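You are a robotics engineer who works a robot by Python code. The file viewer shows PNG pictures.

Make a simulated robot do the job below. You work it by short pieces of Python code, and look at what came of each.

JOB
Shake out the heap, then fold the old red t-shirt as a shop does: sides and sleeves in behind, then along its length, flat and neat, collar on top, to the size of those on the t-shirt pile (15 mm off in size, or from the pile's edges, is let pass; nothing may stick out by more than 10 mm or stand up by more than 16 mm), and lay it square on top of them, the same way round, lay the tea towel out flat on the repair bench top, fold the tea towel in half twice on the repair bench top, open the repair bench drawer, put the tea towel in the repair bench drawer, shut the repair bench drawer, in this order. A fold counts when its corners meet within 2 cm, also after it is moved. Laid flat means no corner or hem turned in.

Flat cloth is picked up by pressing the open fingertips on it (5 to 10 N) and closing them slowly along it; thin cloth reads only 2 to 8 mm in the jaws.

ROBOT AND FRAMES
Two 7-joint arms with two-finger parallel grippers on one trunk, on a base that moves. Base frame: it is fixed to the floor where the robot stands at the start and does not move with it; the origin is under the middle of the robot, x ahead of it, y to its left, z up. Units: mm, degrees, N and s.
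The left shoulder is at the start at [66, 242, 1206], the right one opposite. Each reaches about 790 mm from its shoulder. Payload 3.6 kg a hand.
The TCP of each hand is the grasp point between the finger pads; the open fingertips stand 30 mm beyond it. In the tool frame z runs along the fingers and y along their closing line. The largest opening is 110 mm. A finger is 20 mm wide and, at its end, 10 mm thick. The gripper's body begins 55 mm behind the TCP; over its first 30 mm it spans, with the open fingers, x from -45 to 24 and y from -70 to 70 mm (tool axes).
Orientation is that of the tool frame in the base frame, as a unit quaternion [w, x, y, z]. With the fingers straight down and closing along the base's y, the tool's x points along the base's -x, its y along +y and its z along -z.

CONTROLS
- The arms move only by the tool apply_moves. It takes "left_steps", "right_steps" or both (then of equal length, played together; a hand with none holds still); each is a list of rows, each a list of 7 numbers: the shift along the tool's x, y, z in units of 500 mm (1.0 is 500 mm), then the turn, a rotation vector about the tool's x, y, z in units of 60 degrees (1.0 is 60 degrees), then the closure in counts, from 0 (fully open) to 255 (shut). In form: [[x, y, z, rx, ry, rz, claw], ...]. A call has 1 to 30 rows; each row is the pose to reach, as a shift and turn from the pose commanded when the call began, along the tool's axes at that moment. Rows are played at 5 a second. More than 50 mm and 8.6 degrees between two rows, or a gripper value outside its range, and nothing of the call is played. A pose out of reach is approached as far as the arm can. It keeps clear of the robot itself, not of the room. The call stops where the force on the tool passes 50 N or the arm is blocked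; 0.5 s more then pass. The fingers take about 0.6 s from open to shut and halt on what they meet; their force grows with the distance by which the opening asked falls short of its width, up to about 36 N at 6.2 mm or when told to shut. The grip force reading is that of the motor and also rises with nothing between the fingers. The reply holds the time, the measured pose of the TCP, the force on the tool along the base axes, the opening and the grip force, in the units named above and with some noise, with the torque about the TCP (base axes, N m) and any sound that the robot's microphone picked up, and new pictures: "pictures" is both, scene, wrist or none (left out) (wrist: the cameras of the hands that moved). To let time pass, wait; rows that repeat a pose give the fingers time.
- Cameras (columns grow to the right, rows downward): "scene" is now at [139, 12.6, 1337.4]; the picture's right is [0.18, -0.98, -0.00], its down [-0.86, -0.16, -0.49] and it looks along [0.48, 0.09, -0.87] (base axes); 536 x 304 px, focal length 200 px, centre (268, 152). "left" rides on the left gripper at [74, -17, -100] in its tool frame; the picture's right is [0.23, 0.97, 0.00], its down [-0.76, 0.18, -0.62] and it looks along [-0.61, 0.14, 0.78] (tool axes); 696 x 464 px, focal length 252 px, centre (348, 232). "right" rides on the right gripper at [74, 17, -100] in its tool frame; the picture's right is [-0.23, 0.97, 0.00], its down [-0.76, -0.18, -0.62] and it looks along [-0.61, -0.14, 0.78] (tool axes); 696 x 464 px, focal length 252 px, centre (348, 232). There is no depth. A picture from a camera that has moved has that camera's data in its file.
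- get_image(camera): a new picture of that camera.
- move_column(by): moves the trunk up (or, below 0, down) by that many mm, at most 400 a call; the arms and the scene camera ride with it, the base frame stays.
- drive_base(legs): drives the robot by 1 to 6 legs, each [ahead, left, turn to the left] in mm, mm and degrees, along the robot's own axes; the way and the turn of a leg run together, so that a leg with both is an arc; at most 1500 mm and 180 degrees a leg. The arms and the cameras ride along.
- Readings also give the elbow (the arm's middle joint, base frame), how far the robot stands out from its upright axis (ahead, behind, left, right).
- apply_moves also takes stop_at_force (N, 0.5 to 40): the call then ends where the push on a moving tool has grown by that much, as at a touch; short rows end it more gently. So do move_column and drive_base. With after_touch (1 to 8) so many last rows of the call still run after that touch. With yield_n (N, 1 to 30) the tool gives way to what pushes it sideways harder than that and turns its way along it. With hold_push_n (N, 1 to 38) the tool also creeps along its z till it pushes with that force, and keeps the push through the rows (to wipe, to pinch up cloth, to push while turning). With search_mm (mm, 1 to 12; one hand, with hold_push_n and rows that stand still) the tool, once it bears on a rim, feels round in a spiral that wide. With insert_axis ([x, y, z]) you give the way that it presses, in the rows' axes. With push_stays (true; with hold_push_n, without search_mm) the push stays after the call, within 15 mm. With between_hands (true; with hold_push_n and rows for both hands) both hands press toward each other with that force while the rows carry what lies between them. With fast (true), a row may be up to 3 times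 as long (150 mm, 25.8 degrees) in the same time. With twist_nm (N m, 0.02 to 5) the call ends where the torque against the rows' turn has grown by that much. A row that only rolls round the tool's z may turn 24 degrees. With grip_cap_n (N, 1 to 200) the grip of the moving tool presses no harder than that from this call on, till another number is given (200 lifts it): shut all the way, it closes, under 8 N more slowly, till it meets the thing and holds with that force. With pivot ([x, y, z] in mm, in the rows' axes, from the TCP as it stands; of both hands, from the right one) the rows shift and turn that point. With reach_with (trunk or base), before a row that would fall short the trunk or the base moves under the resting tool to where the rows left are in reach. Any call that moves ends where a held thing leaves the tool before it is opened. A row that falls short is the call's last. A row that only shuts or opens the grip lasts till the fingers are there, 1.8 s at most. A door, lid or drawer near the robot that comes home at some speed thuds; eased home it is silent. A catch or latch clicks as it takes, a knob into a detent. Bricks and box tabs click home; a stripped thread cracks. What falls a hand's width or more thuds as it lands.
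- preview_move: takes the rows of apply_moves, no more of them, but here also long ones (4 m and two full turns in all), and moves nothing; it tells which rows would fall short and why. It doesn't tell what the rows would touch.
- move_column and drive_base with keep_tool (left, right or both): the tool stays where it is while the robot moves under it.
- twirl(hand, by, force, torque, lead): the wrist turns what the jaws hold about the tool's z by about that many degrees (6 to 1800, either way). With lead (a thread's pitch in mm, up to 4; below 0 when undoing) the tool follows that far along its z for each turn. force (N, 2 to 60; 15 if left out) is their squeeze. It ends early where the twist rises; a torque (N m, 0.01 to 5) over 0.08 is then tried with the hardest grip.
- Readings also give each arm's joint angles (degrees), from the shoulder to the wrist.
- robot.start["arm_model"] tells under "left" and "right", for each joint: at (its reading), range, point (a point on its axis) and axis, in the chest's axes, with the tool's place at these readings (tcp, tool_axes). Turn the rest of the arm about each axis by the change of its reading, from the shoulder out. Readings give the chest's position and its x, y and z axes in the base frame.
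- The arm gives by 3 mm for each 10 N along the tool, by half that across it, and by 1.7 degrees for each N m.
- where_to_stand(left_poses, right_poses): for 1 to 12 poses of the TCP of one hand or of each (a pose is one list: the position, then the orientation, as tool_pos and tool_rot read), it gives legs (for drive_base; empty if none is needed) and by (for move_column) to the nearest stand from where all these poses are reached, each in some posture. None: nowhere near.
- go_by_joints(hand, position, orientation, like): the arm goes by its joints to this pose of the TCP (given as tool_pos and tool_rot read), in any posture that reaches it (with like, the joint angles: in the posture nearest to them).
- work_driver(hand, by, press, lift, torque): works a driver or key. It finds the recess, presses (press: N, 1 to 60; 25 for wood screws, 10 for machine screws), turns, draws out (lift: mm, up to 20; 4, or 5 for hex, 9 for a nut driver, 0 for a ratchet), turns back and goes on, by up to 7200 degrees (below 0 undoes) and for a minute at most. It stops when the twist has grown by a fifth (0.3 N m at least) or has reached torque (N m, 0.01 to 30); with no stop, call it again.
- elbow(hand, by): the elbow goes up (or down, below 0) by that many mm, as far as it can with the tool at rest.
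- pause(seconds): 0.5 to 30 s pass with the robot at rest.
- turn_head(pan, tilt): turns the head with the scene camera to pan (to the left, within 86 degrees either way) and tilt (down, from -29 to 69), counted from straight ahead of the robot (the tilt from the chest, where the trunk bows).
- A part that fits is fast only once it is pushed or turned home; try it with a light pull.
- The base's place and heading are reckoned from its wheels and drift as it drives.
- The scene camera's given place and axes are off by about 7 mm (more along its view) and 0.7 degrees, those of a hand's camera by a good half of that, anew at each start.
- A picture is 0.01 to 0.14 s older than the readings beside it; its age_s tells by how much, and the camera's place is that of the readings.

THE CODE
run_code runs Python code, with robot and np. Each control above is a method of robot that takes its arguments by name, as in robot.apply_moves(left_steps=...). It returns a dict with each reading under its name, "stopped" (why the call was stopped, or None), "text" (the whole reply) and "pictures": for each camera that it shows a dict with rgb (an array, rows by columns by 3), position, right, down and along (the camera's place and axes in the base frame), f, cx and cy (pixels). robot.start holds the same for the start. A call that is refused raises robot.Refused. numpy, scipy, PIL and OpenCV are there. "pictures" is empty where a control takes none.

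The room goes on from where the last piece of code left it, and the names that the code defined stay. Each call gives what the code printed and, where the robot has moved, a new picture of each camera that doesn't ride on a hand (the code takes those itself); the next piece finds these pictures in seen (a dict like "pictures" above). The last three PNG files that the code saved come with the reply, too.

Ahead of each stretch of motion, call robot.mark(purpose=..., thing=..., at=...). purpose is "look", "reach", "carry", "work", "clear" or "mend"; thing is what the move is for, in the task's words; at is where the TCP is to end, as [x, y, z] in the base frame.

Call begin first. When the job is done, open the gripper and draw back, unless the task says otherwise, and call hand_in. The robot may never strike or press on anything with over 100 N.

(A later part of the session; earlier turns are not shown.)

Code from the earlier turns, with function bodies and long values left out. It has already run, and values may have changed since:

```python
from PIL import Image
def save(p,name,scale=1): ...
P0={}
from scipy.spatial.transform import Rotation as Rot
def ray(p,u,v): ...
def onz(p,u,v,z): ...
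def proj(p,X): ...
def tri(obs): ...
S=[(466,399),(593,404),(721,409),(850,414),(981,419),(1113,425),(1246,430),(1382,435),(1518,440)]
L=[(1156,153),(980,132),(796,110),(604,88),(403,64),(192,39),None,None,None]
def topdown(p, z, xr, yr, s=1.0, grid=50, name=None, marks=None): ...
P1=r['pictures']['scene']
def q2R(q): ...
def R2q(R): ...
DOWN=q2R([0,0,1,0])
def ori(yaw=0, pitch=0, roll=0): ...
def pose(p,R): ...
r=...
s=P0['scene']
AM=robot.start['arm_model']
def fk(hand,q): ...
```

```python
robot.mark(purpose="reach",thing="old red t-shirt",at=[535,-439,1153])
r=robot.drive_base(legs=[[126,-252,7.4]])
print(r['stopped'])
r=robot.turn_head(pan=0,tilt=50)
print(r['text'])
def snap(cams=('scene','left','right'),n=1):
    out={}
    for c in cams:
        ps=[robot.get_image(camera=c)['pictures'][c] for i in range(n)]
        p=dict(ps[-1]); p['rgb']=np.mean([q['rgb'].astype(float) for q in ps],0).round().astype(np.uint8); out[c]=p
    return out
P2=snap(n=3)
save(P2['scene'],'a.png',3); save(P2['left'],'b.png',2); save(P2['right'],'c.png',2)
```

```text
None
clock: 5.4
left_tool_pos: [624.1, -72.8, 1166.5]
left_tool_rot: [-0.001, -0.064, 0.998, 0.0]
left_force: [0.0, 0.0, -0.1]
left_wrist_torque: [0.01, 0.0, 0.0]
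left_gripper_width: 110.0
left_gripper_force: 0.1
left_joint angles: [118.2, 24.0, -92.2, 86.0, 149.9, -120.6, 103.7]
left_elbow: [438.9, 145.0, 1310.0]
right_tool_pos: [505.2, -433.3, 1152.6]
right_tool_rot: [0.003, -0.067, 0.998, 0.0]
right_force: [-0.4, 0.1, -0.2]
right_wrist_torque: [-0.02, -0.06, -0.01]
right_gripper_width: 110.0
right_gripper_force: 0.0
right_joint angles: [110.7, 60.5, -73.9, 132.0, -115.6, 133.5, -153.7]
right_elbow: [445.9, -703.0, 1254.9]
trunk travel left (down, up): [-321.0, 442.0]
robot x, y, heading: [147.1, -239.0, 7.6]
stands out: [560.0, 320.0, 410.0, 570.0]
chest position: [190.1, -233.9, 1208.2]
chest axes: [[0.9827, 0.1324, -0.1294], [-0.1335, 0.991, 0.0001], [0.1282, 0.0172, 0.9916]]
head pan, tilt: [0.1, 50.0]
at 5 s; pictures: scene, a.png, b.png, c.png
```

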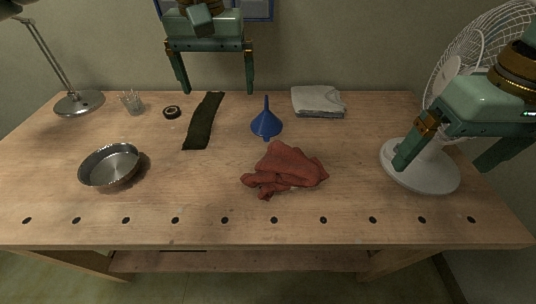

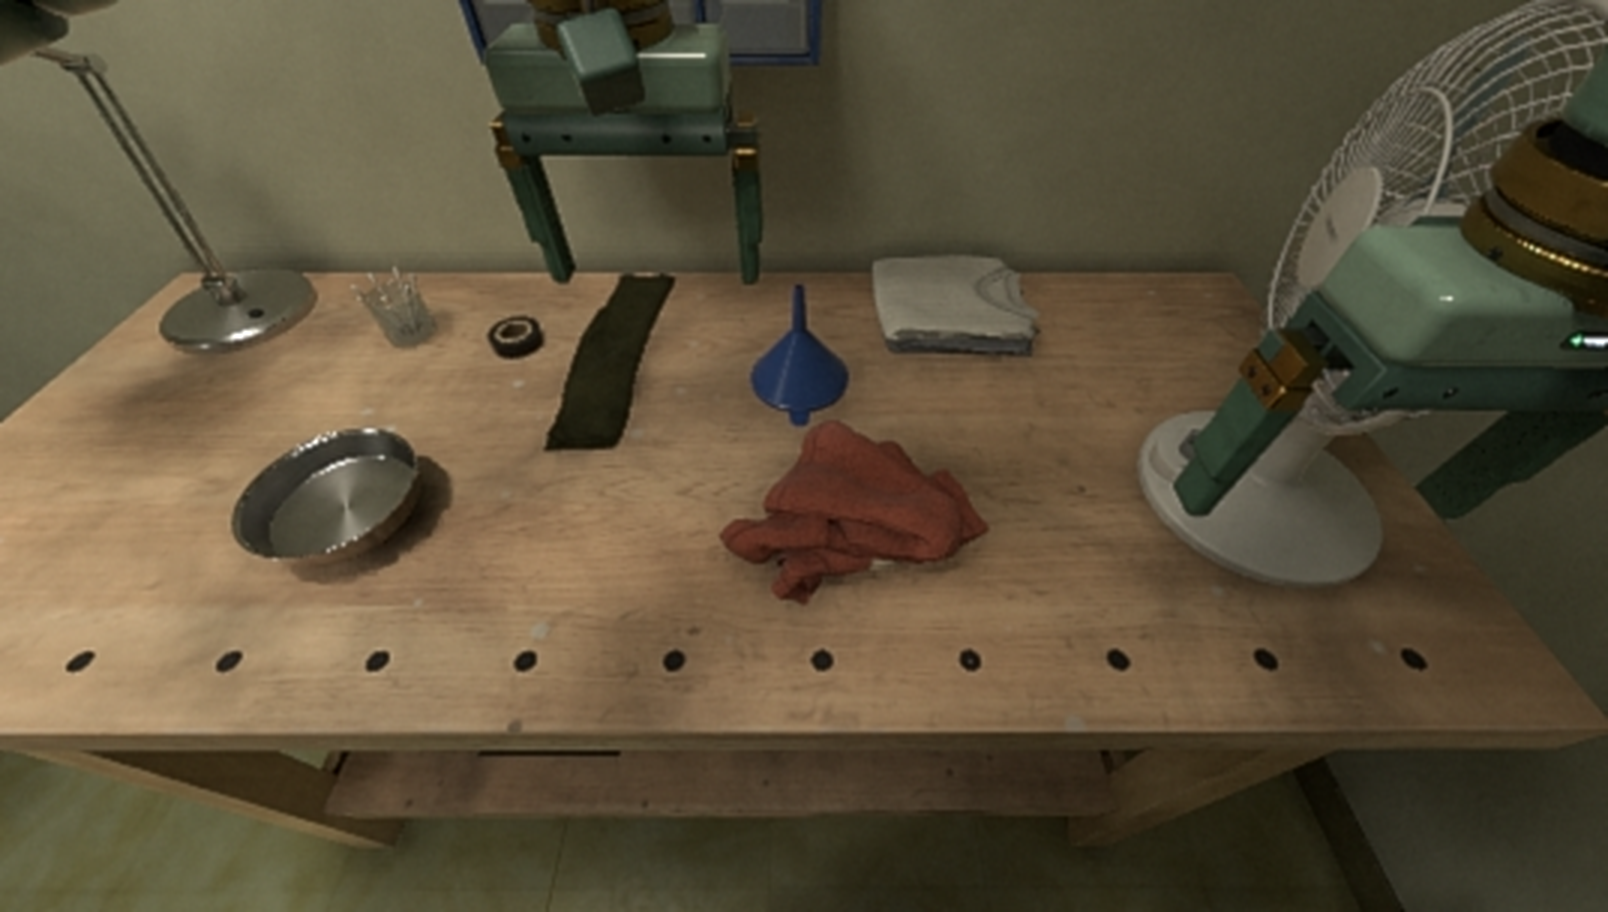

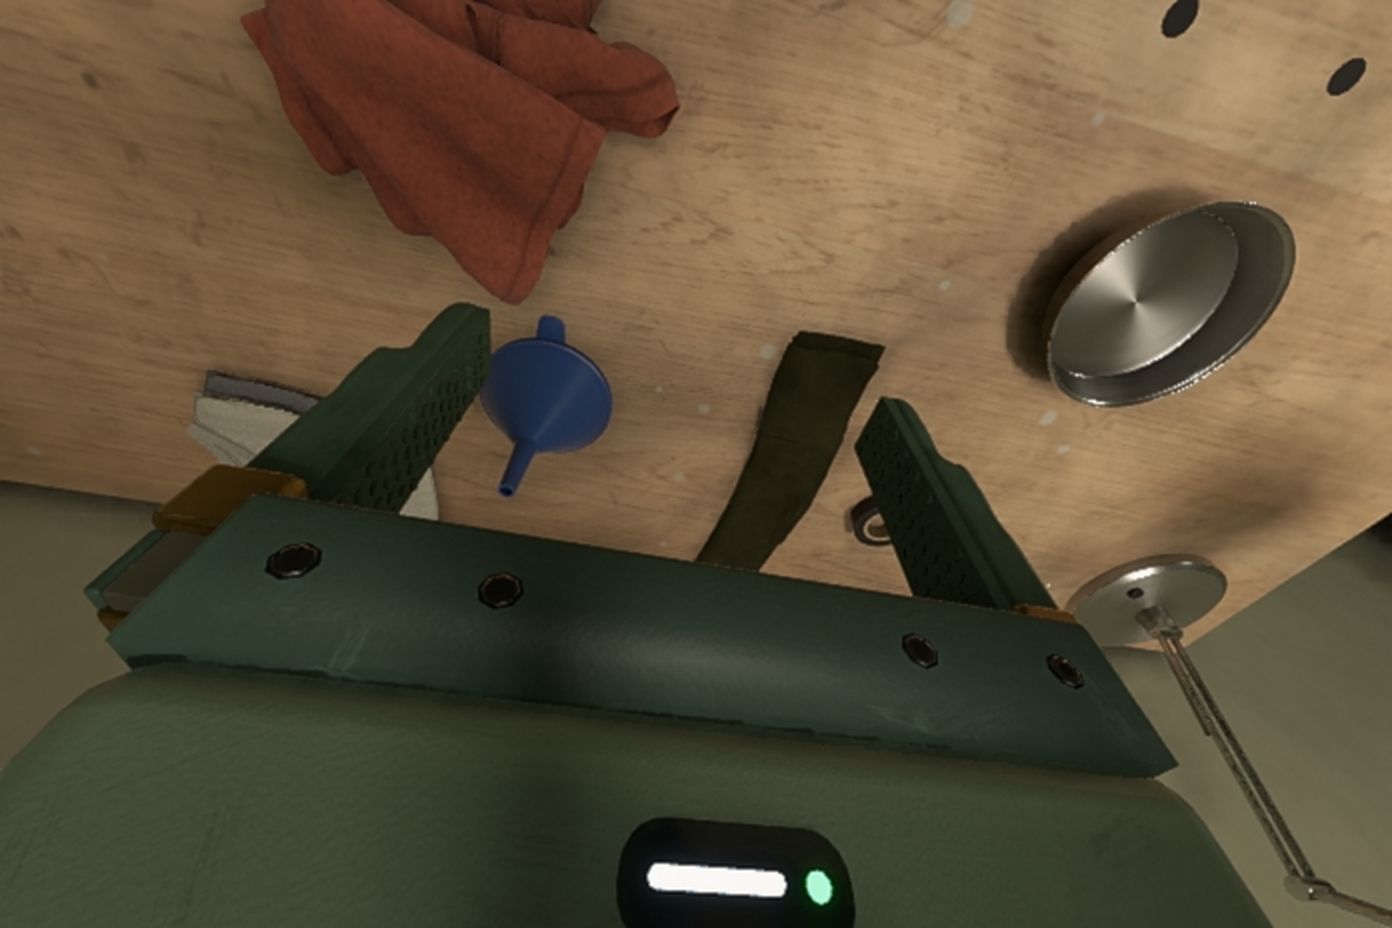

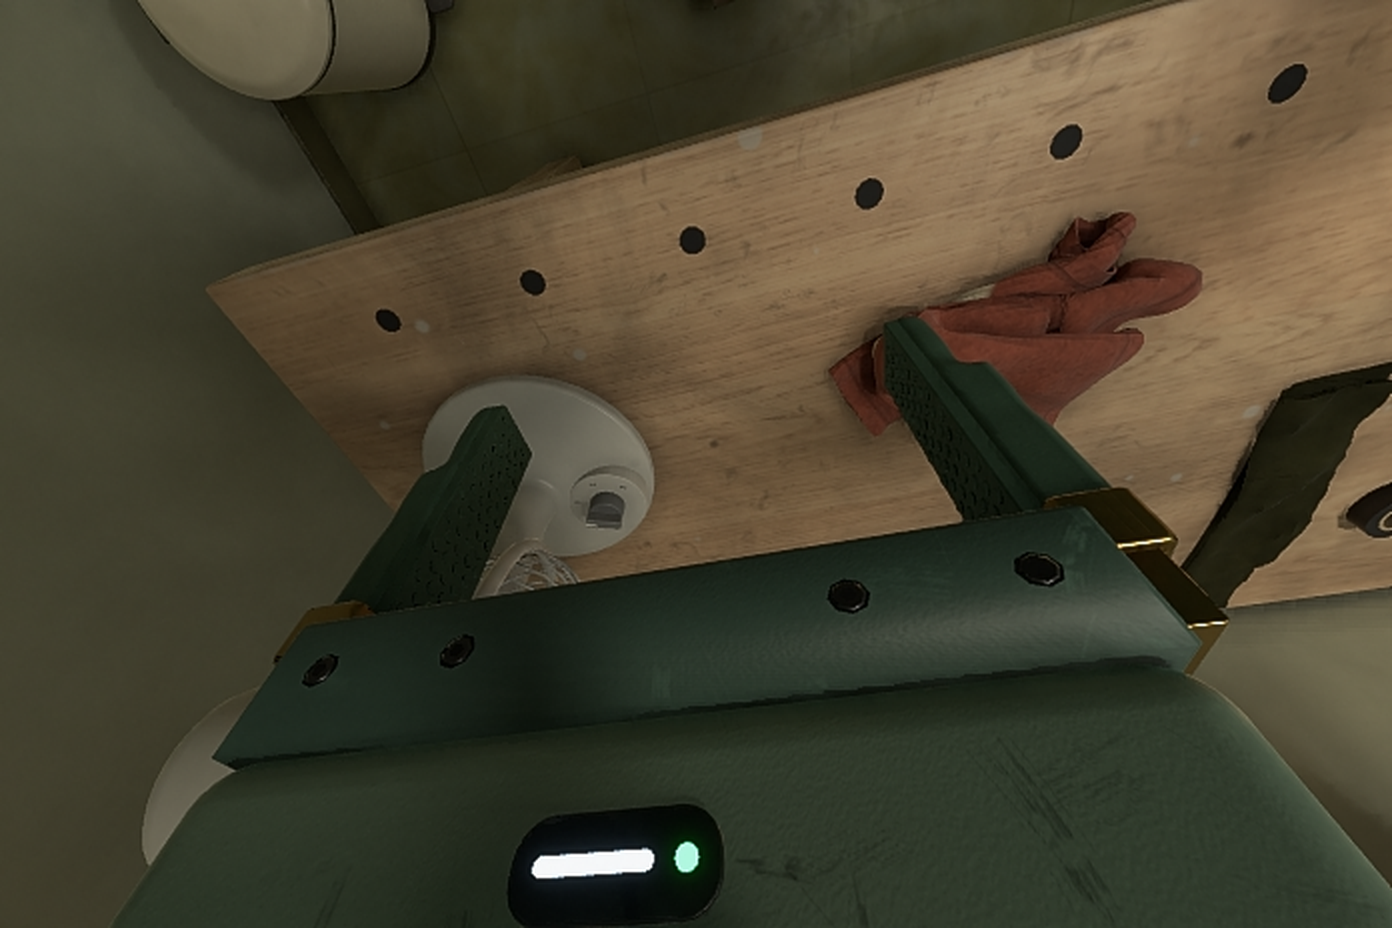

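```python
from scipy.optimize import least_squares
from scipy import ndimage as ndi
TH=7.5
RB=Rot.from_euler('z',TH,degrees=True)   # bench -> base
def toB(v): return RB.inv().apply(np.asarray(v,float))
def toW(v): return RB.apply(np.asarray(v,float))
CAL={c:np.zeros(6) for c in('scene','left','right')}
def bench(p,c,cal=None):
    k=CAL[c] if cal is None else cal
    M=np.stack([toB(p['right']),toB(p['down']),toB(p['along'])],1)
    pos=toB(p['position'])+M@k[:3]
    M=M@Rot.from_rotvec(np.radians(k[3:6])).as_matrix()
    q=dict(p); q.update(position=pos,right=M[:,0],down=M[:,1],along=M[:,2]); return q
def blob(p,u,v,rad=9):
    g=p['rgb'].astype(float).mean(2)
    u0,v0=int(u-rad),int(v-rad)
    if u0<0 or v0<0 or u0+2*rad>=g.shape[1] or v0+2*rad>=g.shape[0]: return None
    w=g[v0:v0+2*rad+1,u0:u0+2*rad+1]
    bg=np.median(np.r_[w[0],w[-1],w[:,0],w[:,-1]]); lo=w.min()
    m=np.clip((bg-w)/(bg-lo)*1.6-0.3,0,1)
    cy,cx=ndi.center_of_mass(m); return (u0+cx+.5,v0+cy+.5)
OBS=[]  # (cam,pic,stand,hole index,u,v)
def addobs(c,p,stand,lst,sc):
    for i,(u,v) in lst.items():
        b=blob(p,u/sc,v/sc,8 if c=='scene' else 14)
        if b: OBS.append((c,p,stand,i,b[0],b[1]))
addobs('scene',P0['scene'],0,dict(enumerate(S)),3)
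addobs('left',P0['left'],0,{i:l for i,l in enumerate(L) if l},2)
addobs('right',P0['right'],0,{2:(1294,227),3:(1099,291),5:(783,395),6:(654,437),7:(540,475),9:(346,539)},2)
addobs('scene',P1,0,{3:(668,842),4:(807,793),5:(929,750),7:(1131,679),8:(1215,650)},3)
addobs('scene',P2['scene'],1,dict(enumerate([(80,661),(229,661),(377,661),(525,661),(674,661),(821,660),(969,660),(1118,660),(1266,660),(1413,659)])),3)
addobs('left',P2['left'],1,{1:(1345,76)},2)
addobs('right',P2['right'],1,{4:(1286,83),5:(1065,141),6:(868,193),7:(692,239),8:(532,282),9:(387,320)},2)
def fit(zprior=None,verbose=True):
    ns=max(o[2] for o in OBS)
    def res(x):
        r=[]
        a0,b0,ang,sp,z=x[18:23]
        for c,p,st,i,u,v in OBS:
            k=x[6*['scene','left','right'].index(c):][:6]
            X=np.array([a0+i*sp*np.sin(np.radians(ang)),b0-i*sp*np.cos(np.radians(ang)),z])
            if st!=1:
                j=23+3*(0 if st==0 else st-1)
                d=x[j:j+3]; X=Rot.from_euler('z',d[2],degrees=True).apply(X)+[d[0],d[1],0]
            r+=list((proj(bench(p,c,k),X)-[u,v])/(0.4 if c=='scene' else 1.0))
        r+=list(x[0:6]/[4,4,6,.5,.5,.5])+list(x[6:12]/[3,3,3,.4,.4,.4])+list(x[12:18]/[3,3,3,.4,.4,.4])
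        r+=list(x[23:]/np.tile([8,8,.6],ns))
        if zprior: r.append((z-zprior)/1.0)
        return np.array(r)
    x0=np.r_[np.zeros(18),445,330,0,120,875,np.zeros(3*ns)]
    s=least_squares(res,x0)
    if verbose:
        print(s.x[:18].reshape(3,6).round(2),s.x[18:].round(2),np.sqrt(np.mean(s.fun**2)))
        print('sd',np.sqrt(np.diag(np.linalg.inv(s.jac.T@s.jac)))[18:23].round(1))
    return s
s=fit()
for i,c in enumerate(('scene','left','right')): CAL[c]=s.x[6*i:6*i+6]
ZT=s.x[22]
topdown(bench(P2['scene'],'scene'),ZT,(350,1080),(-850,400),1.2,50,'a.png')
topdown(bench(P2['left'],'left'),ZT+20,(450,780),(-500,-130),3,50,'b.png')
topdown(bench(P2['right'],'right'),ZT+20,(450,780),(-500,-130),3,50,'c.png')
```

```text
[[-2.35 -8.96 -0.56  0.28 -0.06 -0.21]
 [-1.34 -1.58  1.75 -0.    0.39 -0.89]
 [-0.97 -3.4  -1.2   0.31 -0.58  0.21]] [ 4.4938e+02  3.2488e+02  5.9000e-01  1.1863e+02  8.8465e+02 -2.2900e+00
 -2.4000e-01  3.2000e-01] 1.8549235172826593
sd [3.3 6.  0.2 1.  4.1]
at 5 s; pictures: a.png, b.png, c.png
```

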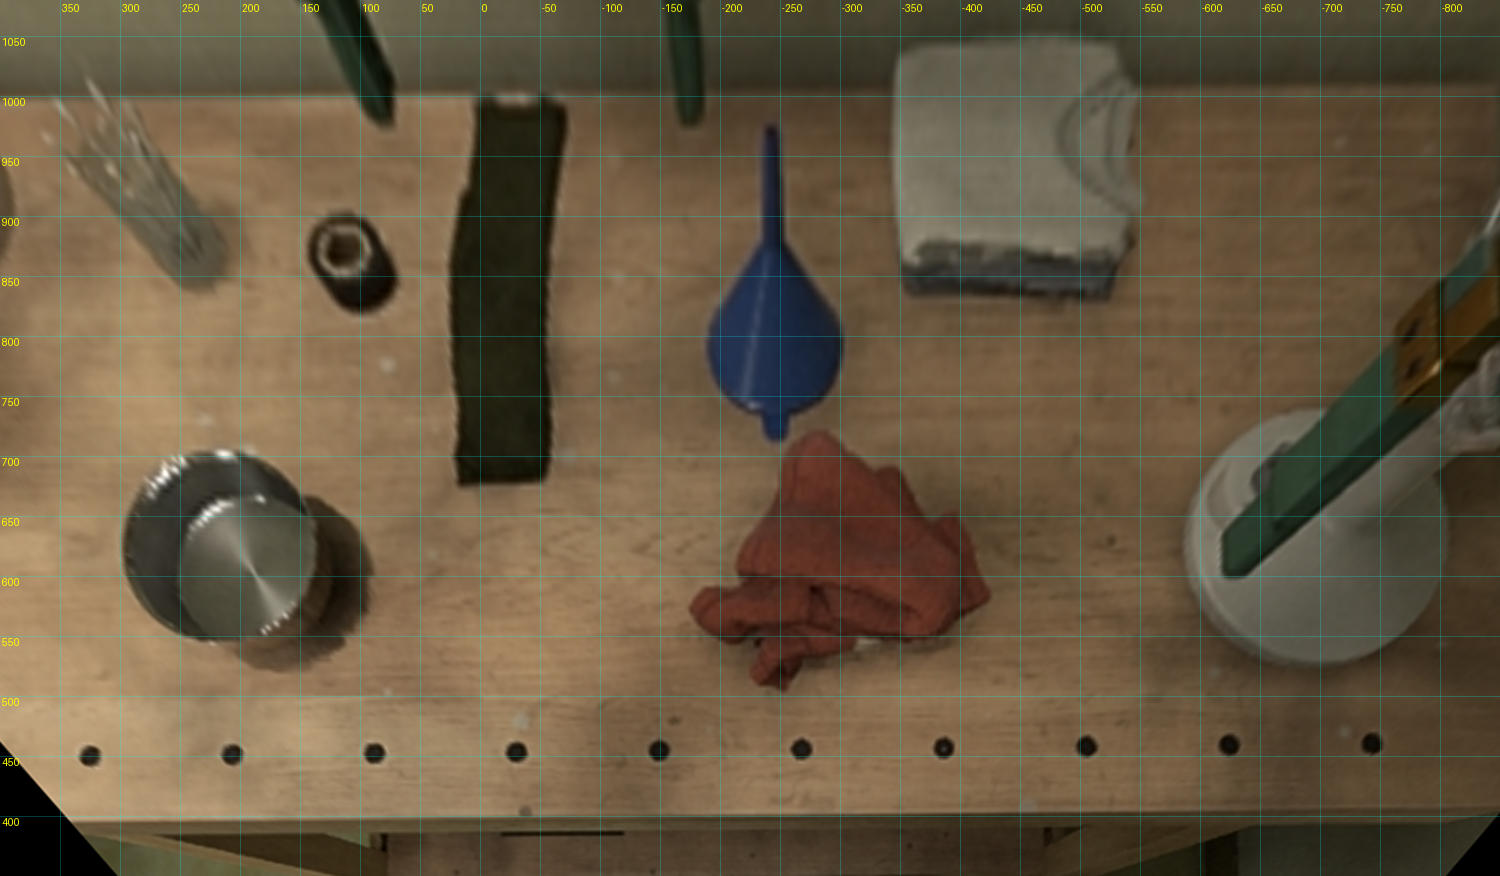

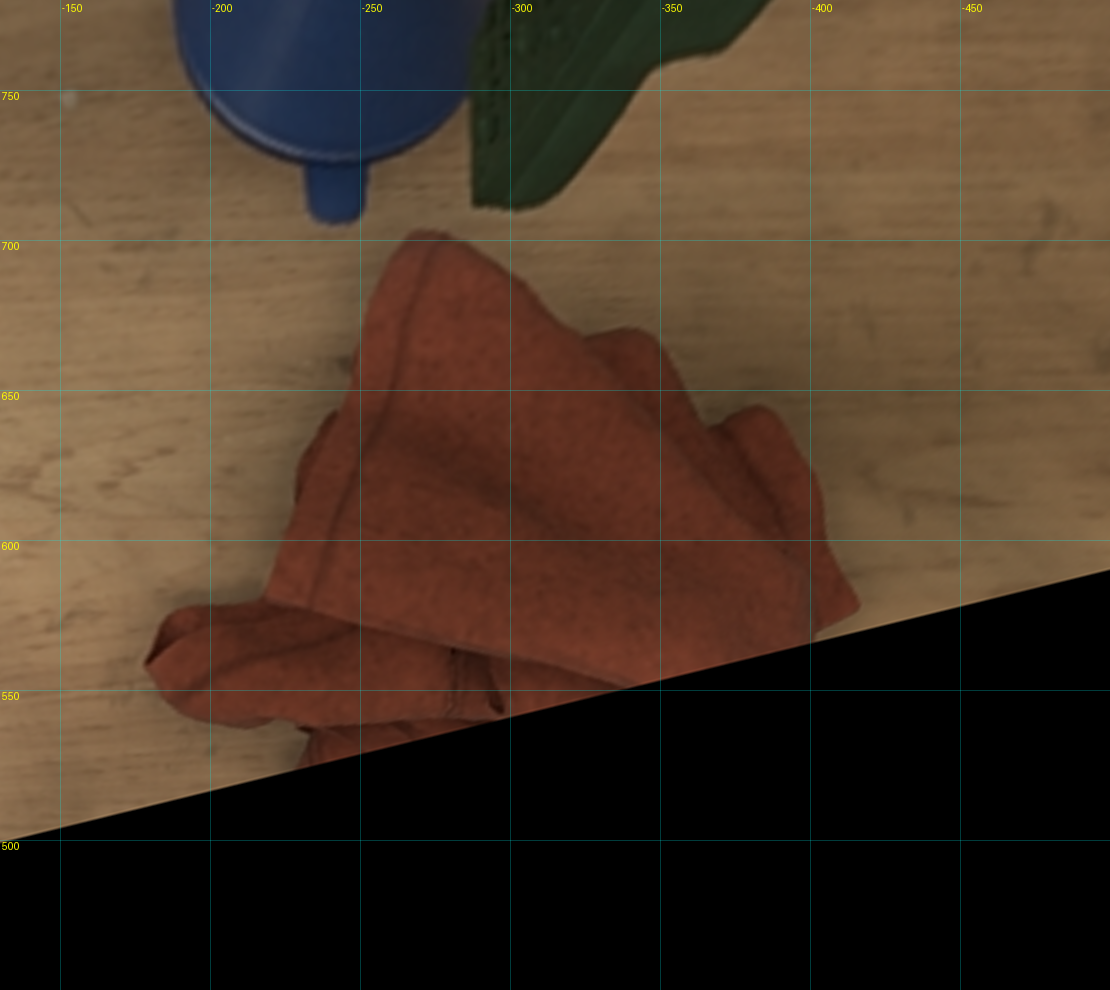

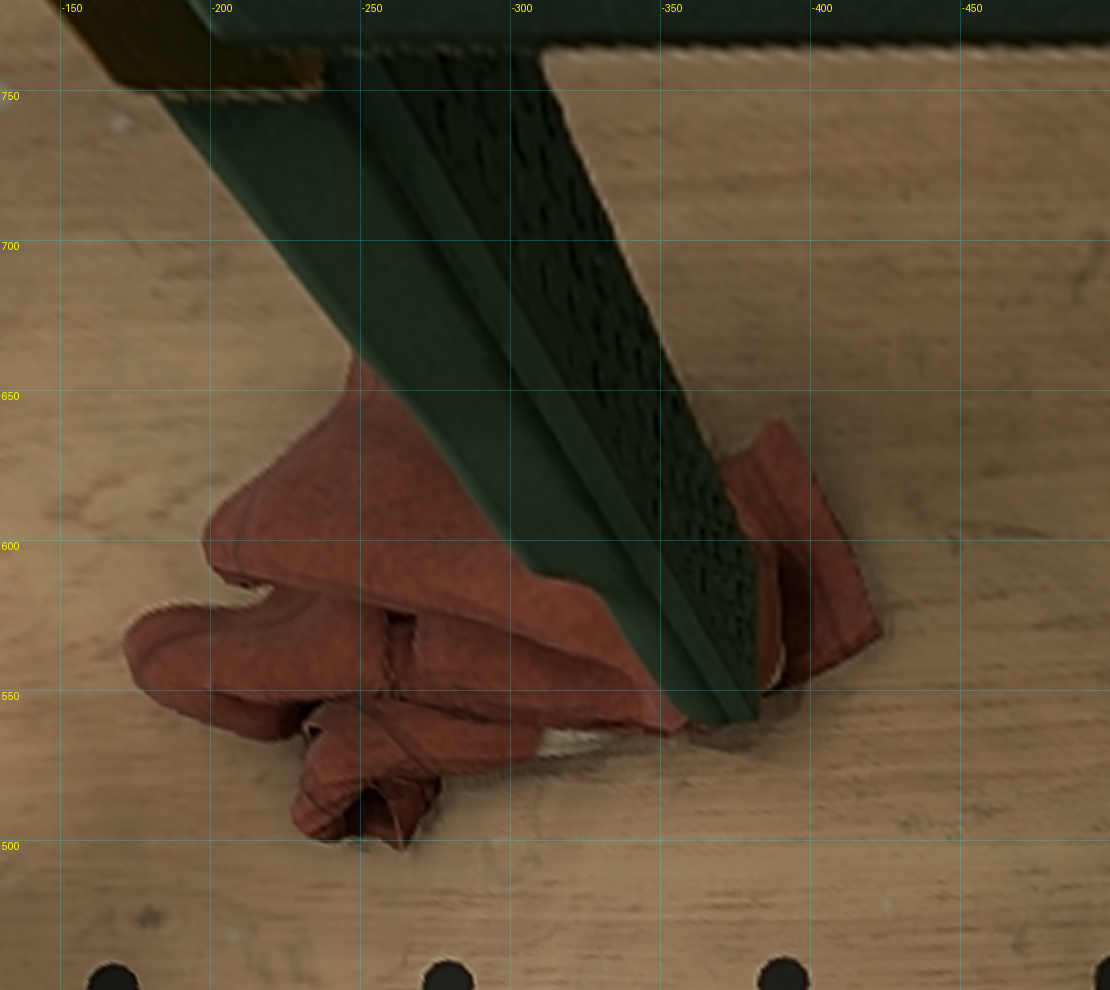

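```python
def crop(p,box,name,sc=5,gain=1.0,gamma=1.0,rot=0):
    a=p['rgb'].astype(float)/255
    a=np.clip(a*gain,0,1)**gamma
    im=Image.fromarray((a*255).astype(np.uint8)).crop(box)
    im=im.resize((int(im.width*sc),int(im.height*sc)),Image.BICUBIC)
    if rot: im=im.rotate(rot,expand=True)
    im.save(name)
crop(P0['left'],(0,55,205,215),'a.png',6,1.5,0.8,180)
crop(P2['right'],(405,95,615,230),'b.png',6,1.5,0.8,180)
crop(P0['right'],(325,205,470,290),'c.png',9,1.5,0.8,180)
r=s.fun[:2*len(OBS)].reshape(-1,2)
for o,e in zip(OBS,r):
    if np.abs(e).max()>2: print(o[0],o[2:],e.round(1))
```

```text
scene (0, 6, np.float64(415.69997373340954), np.float64(143.43148282628513)) [-0.7 -2.2]
scene (0, 7, np.float64(458.1048577803311), np.float64(142.52075289360357)) [5.1 3.9]
scene (0, 8, np.float64(506.2779122667891), np.float64(147.0561083517676)) [-2.7 -3.5]
right (0, 7, np.float64(262.29047275091193), np.float64(234.04367438332912)) [8.7 4.8]
right (0, 9, np.float64(180.404383952378), np.float64(275.8377772265972)) [-5.  -5.1]
scene (0, 4, np.float64(269.29834970530453), np.float64(264.62446123620975)) [ 0.7 -2.1]
scene (0, 5, np.float64(309.87291473756926), np.float64(250.43175772006407)) [-0.3 -3. ]
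scene (0, 7, np.float64(375.0334749560195), np.float64(224.94954691804693)) [3.1 0.6]
scene (0, 8, np.float64(404.8077898639091), np.float64(211.45779067687755)) [-1.7  9.2]
at 5 s; pictures: a.png, b.png, c.png
```

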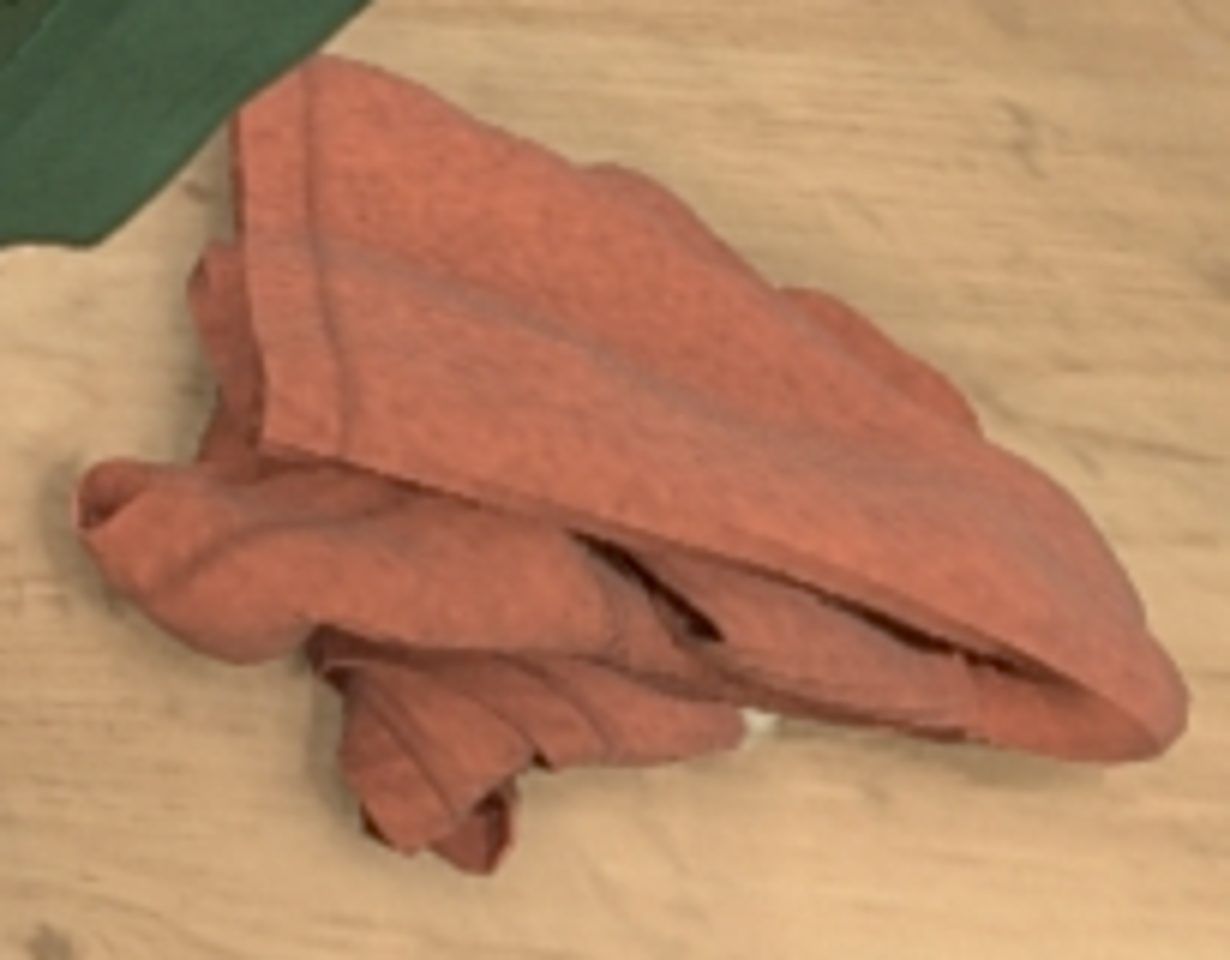

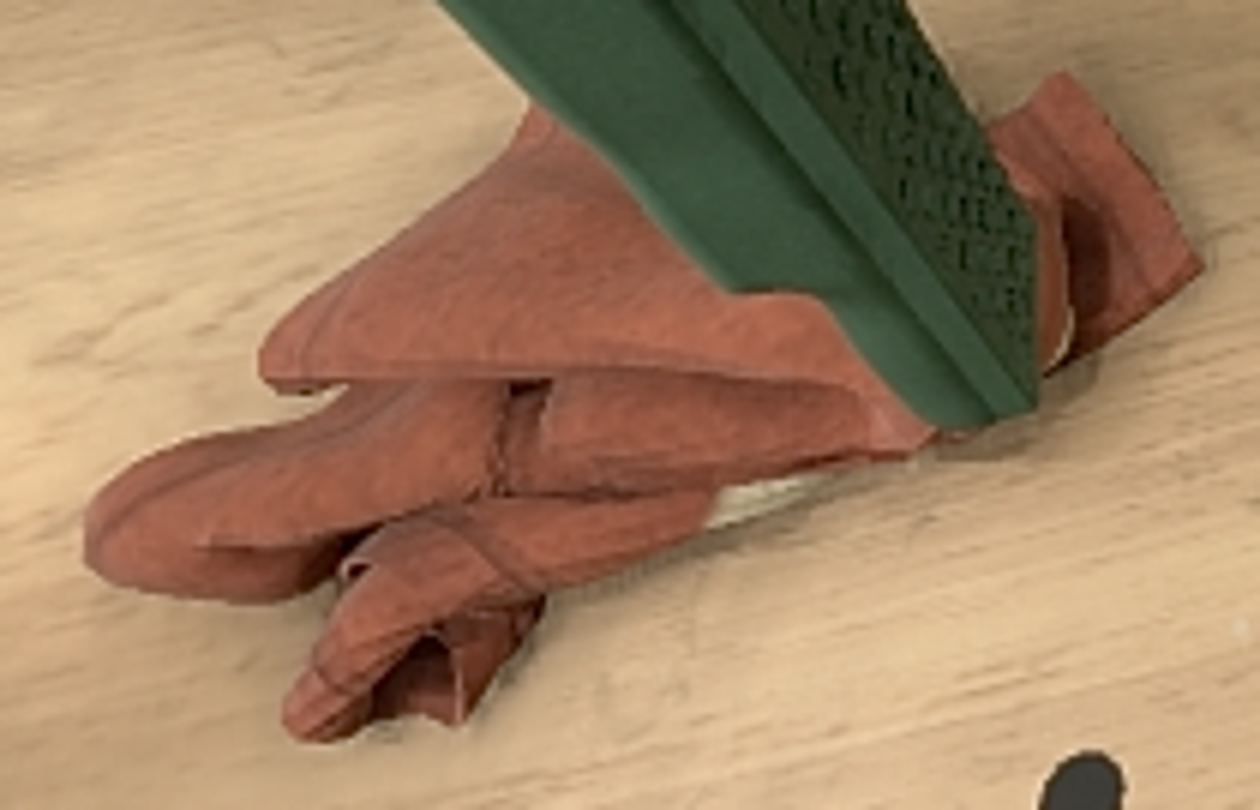

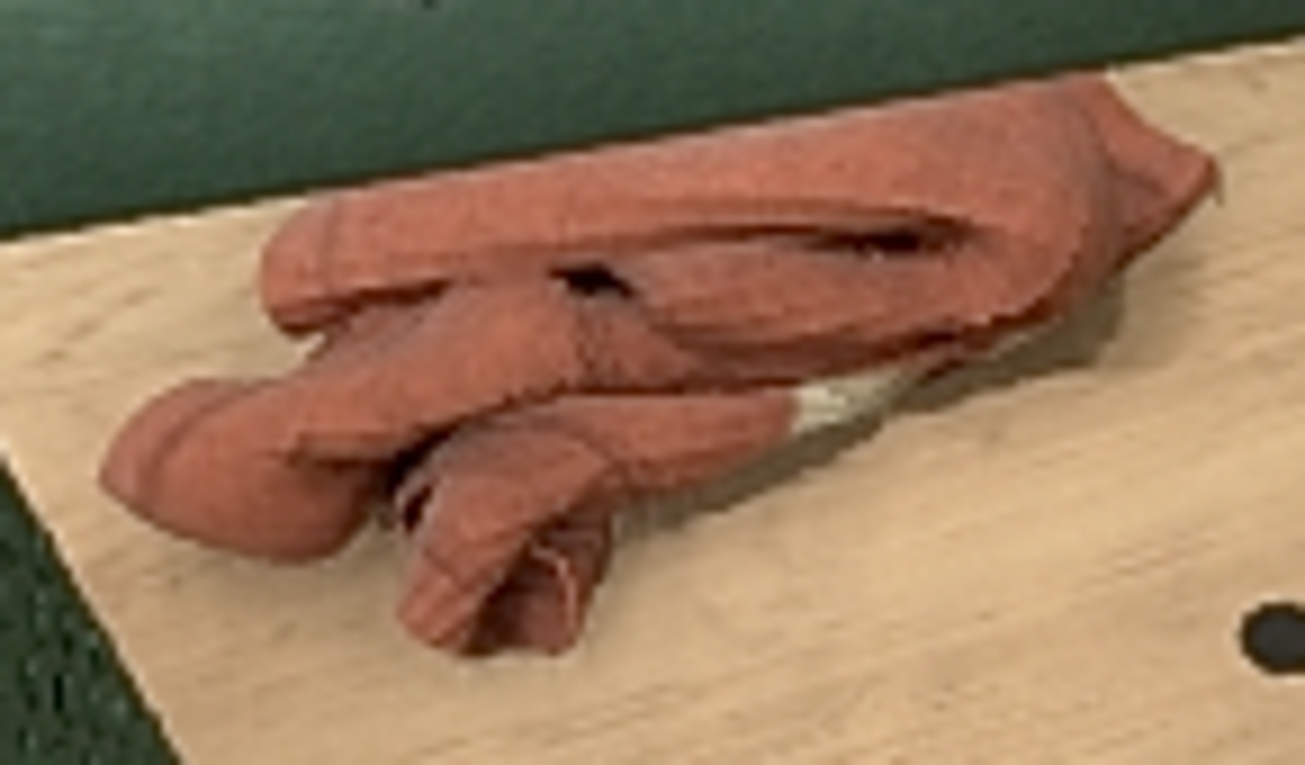

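```python
r=s.fun[:2*len(OBS)].reshape(-1,2)
OBS=[o for o in OBS if not ((o[2]==0 and o[3]==7) or (o[0]=='right' and o[2]==0 and o[3]==9) or (o[1] is P1 and o[3]==8))]
s=fit()
for i,c in enumerate(('scene','left','right')): CAL[c]=s.x[6*i:6*i+6]
ZT=s.x[22]
def B0(p,c):
    q=bench(p,c); d=s.x[23:26]; Ri=Rot.from_euler('z',-d[2],degrees=True)
    q['position']=Ri.apply(q['position']-[d[0],d[1],0])
    for k in('right','down','along'): q[k]=Ri.apply(q[k])
    return q
l0,r0,s0,s1=B0(P0['left'],'left'),B0(P0['right'],'right'),B0(P0['scene'],'scene'),B0(P1,'scene')
l2,r2,s2=[bench(P2[c],c) for c in('left','right','scene')]
def T(nm,obs):
    X,e=tri(obs); print(nm,X.round(1),e); return X
T('hem corner',[(l0,205-262/6,215-447/6),(l2,605/2,130/2),(r2,615-270/6,230-385/6),(r0,470-280/9,290-328/9)])
T('stitch at seam',[(l0,205-345/6,215-452/6),(l2,583/2,119/2),(r2,615-305/6,230-372/6),(r0,470-325/9,290-300/9)])
T('sleeve tip',[(l0,205-80/6,215-528/6),(l2,679/2,106/2),(r2,615-85/6,230-555/6),(r0,470-100/9,290-478/9)])
T('armpit seam',[(l0,205-600/6,215-600/6),(l2,498/2,40/2),(r2,615-500/6,230-430/6),(r0,470-578/9,290-340/9)])
T('far hem',[(l2,512/2,302/2),(s2,830/3,423/3)])
T('right corner',[(l2,241/2,17/2),(r2,830/2,369/2),(s2,988/3,527/3)])
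T('fan hub',[(s2,1340/3,228/3),(s1,1135/3,365/3)])
T('funnel tip',[(s2,799/3,287/3),(l2,506/2,491/2),(s0,1079/3,77/3)])
T('box br',[(s2,818/3,62/3),(s1,783/3,310/3)])
T('pile near right bottom',[(s2,1031/3,354/3),(l2,208/2,372/2)])
T('pile collar corner',[(s2,1038/3,319/3),(l2,187/2,429/2),(s0,1282/3,126/3)])
```

```text
[[-2.42 -6.51 -0.69  0.75 -0.18 -0.25]
 [-1.07 -0.63  1.32 -0.03  0.34 -0.71]
 [-0.76 -2.05 -0.83  0.32 -0.36  0.21]] [ 4.4990e+02  3.2386e+02  6.5000e-01  1.1818e+02  8.8692e+02 -2.4900e+00
  3.9000e+00 -8.0000e-02] 0.3882081860671916
sd [3.3 6.2 0.2 1.  4.3]
hem corner [ 577.9 -216.2  922.9] [0.2, 0.5, 1.2, 1.4]
stitch at seam [ 575.  -227.8  930.2] [1.0, 0.3, 0.6, 1.5]
sleeve tip [ 557.1 -177.   911.6] [1.9, 1.2, 4.7, 2.0]
armpit seam [ 551.  -272.6  926.9] [0.7, 1.9, 1.8, 2.5]
far hem [ 706.  -275.3  898.5] [2.5, 2.5]
right corner [ 576.4 -420.   897.1] [0.7, 2.4, 1.9]
fan hub [ 665.7 -625.2 1142. ] [0.4, 0.4]
funnel tip [ 790.  -244.1 1009.7] [0.1, 0.5, 0.6]
box br [ 868.6 -260.6 1184.5] [0.6, 0.6]
pile near right bottom [ 827.4 -518.6  894.1] [0.6, 0.6]
pile collar corner [ 870.5 -530.6  917.9] [3.7, 1.1, 2.7]
at 5 s; pictures: none, as the robot has not moved
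```

```python
from scipy.interpolate import PchipInterpolator
from scipy.spatial.transform import Slerp
ST={'r':None}
def upd(r):
    ST['r']=r; return r
upd(robot.get_image(camera='scene'))
print([k for k in ST['r'].keys()])
def cur(h):
    r=ST['r']; return toB(r[h+'_tool_pos']),RB.inv()*q2R(r[h+'_tool_rot'])
CL={'left':0,'right':0}
def claw(mm): return float(np.clip(255*(1-mm/110),0,255))
def mark(purpose,thing,at): robot.mark(purpose=purpose,thing=thing,at=[round(float(v)) for v in toW(at)])
def plan(paths,v=180,w=36,ease=True,hold=0,times=None):
    # paths: {hand:[(pos,R,opening or None),...]} with the same number of waypoints
    n=len(next(iter(paths.values()))); W={}
    for h,ps in paths.items():
        p,R=cur(h); pts=[(p,R,CL[h])]
        for q in ps:
            pts.append((np.array(q[0],float) if q[0] is not None else pts[-1][0], q[1] if q[1] is not None else pts[-1][1], claw(q[2]) if len(q)>2 and q[2] is not None else pts[-1][2]))
        W[h]=pts
    vs=np.broadcast_to(v,(n,))
    dt=[max([0.2]+[max(np.linalg.norm(P[i+1][0]-P[i][0])/vs[i],np.degrees((P[i][1].inv()*P[i+1][1]).magnitude())/w) for P in W.values()]) for i in range(n)] if times is None else list(times)
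    t=np.r_[0,np.cumsum(dt)]
    N=max(1,int(np.ceil(t[-1]/0.2-1e-6)))
    while True:
        u=np.arange(1,N+1)/N
        if ease and N>=5:
            vel=np.ones(N); vel[0]=vel[-1]=0.5; u=np.cumsum(vel)/vel.sum()
        tt=np.clip(u*t[-1],0,t[-1]); out={}; ok=True
        for h,P in W.items():
            pos=PchipInterpolator(t,np.array([p[0] for p in P]))(tt)
            Rs=Slerp(t,Rot.concatenate([p[1] for p in P]))(tt)
            c=np.interp(tt,t,[p[2] for p in P])
            out[h]=[(pos[i],Rs[i],c[i]) for i in range(N)]+[(pos[-1],Rs[N-1],c[-1])]*hold
            seq=[P[0]]+out[h]
            for a,b in zip(seq,seq[1:]):
                if np.linalg.norm(a[0]-b[0])>48.5 or np.degrees((a[1].inv()*b[1]).magnitude())>8.3: ok=False
        if ok: return out
        N+=1
def rows(h,seq,base=None):
    p,R=cur(h) if base is None else base
    return [[float(x) for x in np.r_[R.inv().apply(q[0]-p)/500,(R.inv()*q[1]).as_rotvec(degrees=True)/60,np.clip(q[2],0,255)]] for q in seq]
def status(r=None):
    r=r or ST['r']
    for h in('left','right'):
        p,R=cur(h)
        print(h,p.round(1),'z',R.apply([0,0,1]).round(2),'x',R.apply([1,0,0]).round(2),'F',toB(r[h+'_force']).round(1),'w',r[h+'_gripper_width'],'g',r[h+'_gripper_force'],'elb',toB(r[h+'_elbow']).round(),'q',np.round(r[h+'_joint angles']))
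    print('stopped:',r.get('stopped'),'clock',r.get('clock'),'chest',toB(r['chest position']).round(), [l for l in r['text'].split('\n') if ':' not in l or 'sound' in l or 'hear' in l or 'short' in l])
def preview(out):
    N=len(next(iter(out.values()))); idx=np.unique(np.linspace(0,N-1,min(N,30)).round().astype(int))
    r=robot.preview_move(**{h+'_steps':rows(h,[s[i] for i in idx]) for h,s in out.items()})
    print('PREVIEW',r['text'][:700]); return r
def play(out,quiet=False,**kw):
    N=len(next(iter(out.values()))); nch=int(np.ceil(N/30)); sz=int(np.ceil(N/nch))
    for i in range(0,N,sz):
        r=upd(robot.apply_moves(**{h+'_steps':rows(h,s[i:i+sz]) for h,s in out.items()},**kw))
        for h,s in out.items(): CL[h]=s[i:i+sz][-1][2]
        if r['stopped']: break
    if not quiet: status()
    return r
def go(left=None,right=None,v=180,w=36,hold=0,pv=False,times=None,ease=True,quiet=False,**kw):
    paths={h:p for h,p in(('left',left),('right',right)) if p is not None}
    out=plan(paths,v,w,ease,hold,times)
    if pv: print('rows',len(next(iter(out.values())))); return preview(out)
    return play(out,quiet,**kw)
def tcp_from_tip(tip,R): return np.array(tip,float)-30*R.apply([0,0,1])
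def look(cams=('scene','left','right'),n=3):
    P=snap(cams,n); return {c:bench(P[c],c)|{'raw':P[c]} for c in cams}
status()
Rg=ori(-10,0,-50)
pre=tcp_from_tip([602,-180,945],Rg)
go(left=[(pre,Rg,34)],pv=True)
```

```text
['stopped', 'text', 'taken', 'pictures']
Traceback (most recent call last):
  File "code11", line 70, in <module>
    status()
    ~~~~~~^^
  File "code11", line 47, in status
    p,R=cur(h)
        ~~~^^^
  File "code11", line 10, in cur
    r=ST['r']; return toB(r[h+'_tool_pos']),RB.inv()*q2R(r[h+'_tool_rot'])
                          ~^^^^^^^^^^^^^^^
KeyError: 'left_tool_pos'
at 5 s; pictures: none, as the robot has not moved
```

```python
ST['r']={'left_tool_pos':[624.1,-72.8,1166.5],'left_tool_rot':[-0.001,-0.064,0.998,0.0],'right_tool_pos':[505.2,-433.3,1152.6],'right_tool_rot':[0.003,-0.067,0.998,0.0]}
Rg=ori(-10,0,-50)
pre=tcp_from_tip([602,-180,945],Rg)
print(pre,Rg.apply([0,0,1]),Rg.apply([1,0,0]))
r=go(left=[(pre,Rg,34)],pv=True)
print(r.keys())
r=go(left=[(pre,Rg,34),(tcp_from_tip([592,-246,925],Rg),Rg,34)],pv=True)
```

```text
[ 605.99066665 -157.3678048   964.28362829] [-0.13302222 -0.75440651 -0.64278761] [-0.98480775  0.17364818  0.        ]
rows 8
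PREVIEW every row is in reach
dict_keys(['stopped', 'text', 'every row is in reach', 'pictures'])
rows 10
PREVIEW every row is in reach
at 5 s; pictures: scene
```

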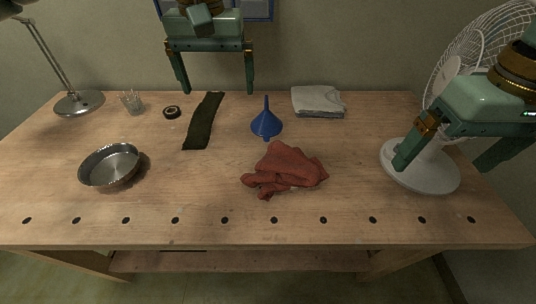

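```python
mark("reach","old red t-shirt",pre)
go(left=[(pre,Rg,34)],v=160,w=30)
A=look()
crop(A['left'],(0,0,696,464),'a.png',2,1.3,0.85)
crop(A['scene'],(180,80,380,230),'b.png',6,1.3,0.85)
crop(A['right'],(405,60,696,260),'c.png',4,1.3,0.85,180)
print(proj(A['left'],[578,-216,923])*2)
```

```text
left [ 606.2 -156.9  964.5] z [-0.13 -0.75 -0.64] x [-0.99  0.17 -0.  ] F [-0.1 -0.1  0.1] w 34.3 g 0.1 elb [ 403.  165. 1086.] q [ 67.  40. -66.  89. 133. -79.  48.]
right [ 444.2 -495.5 1152.7] z [ 0.01 -0.   -1.  ] x [-1.   -0.   -0.01] F [-0.2  0.   0.1] w 110.0 g 0.0 elb [ 350. -755. 1255.] q [ 111.   60.  -74.  132. -116.  134. -154.]
stopped: None clock 7.6 chest [ 158. -257. 1208.] []
[687.09573682 271.85485835]
at 8 s; pictures: scene, a.png, b.png, c.png
```

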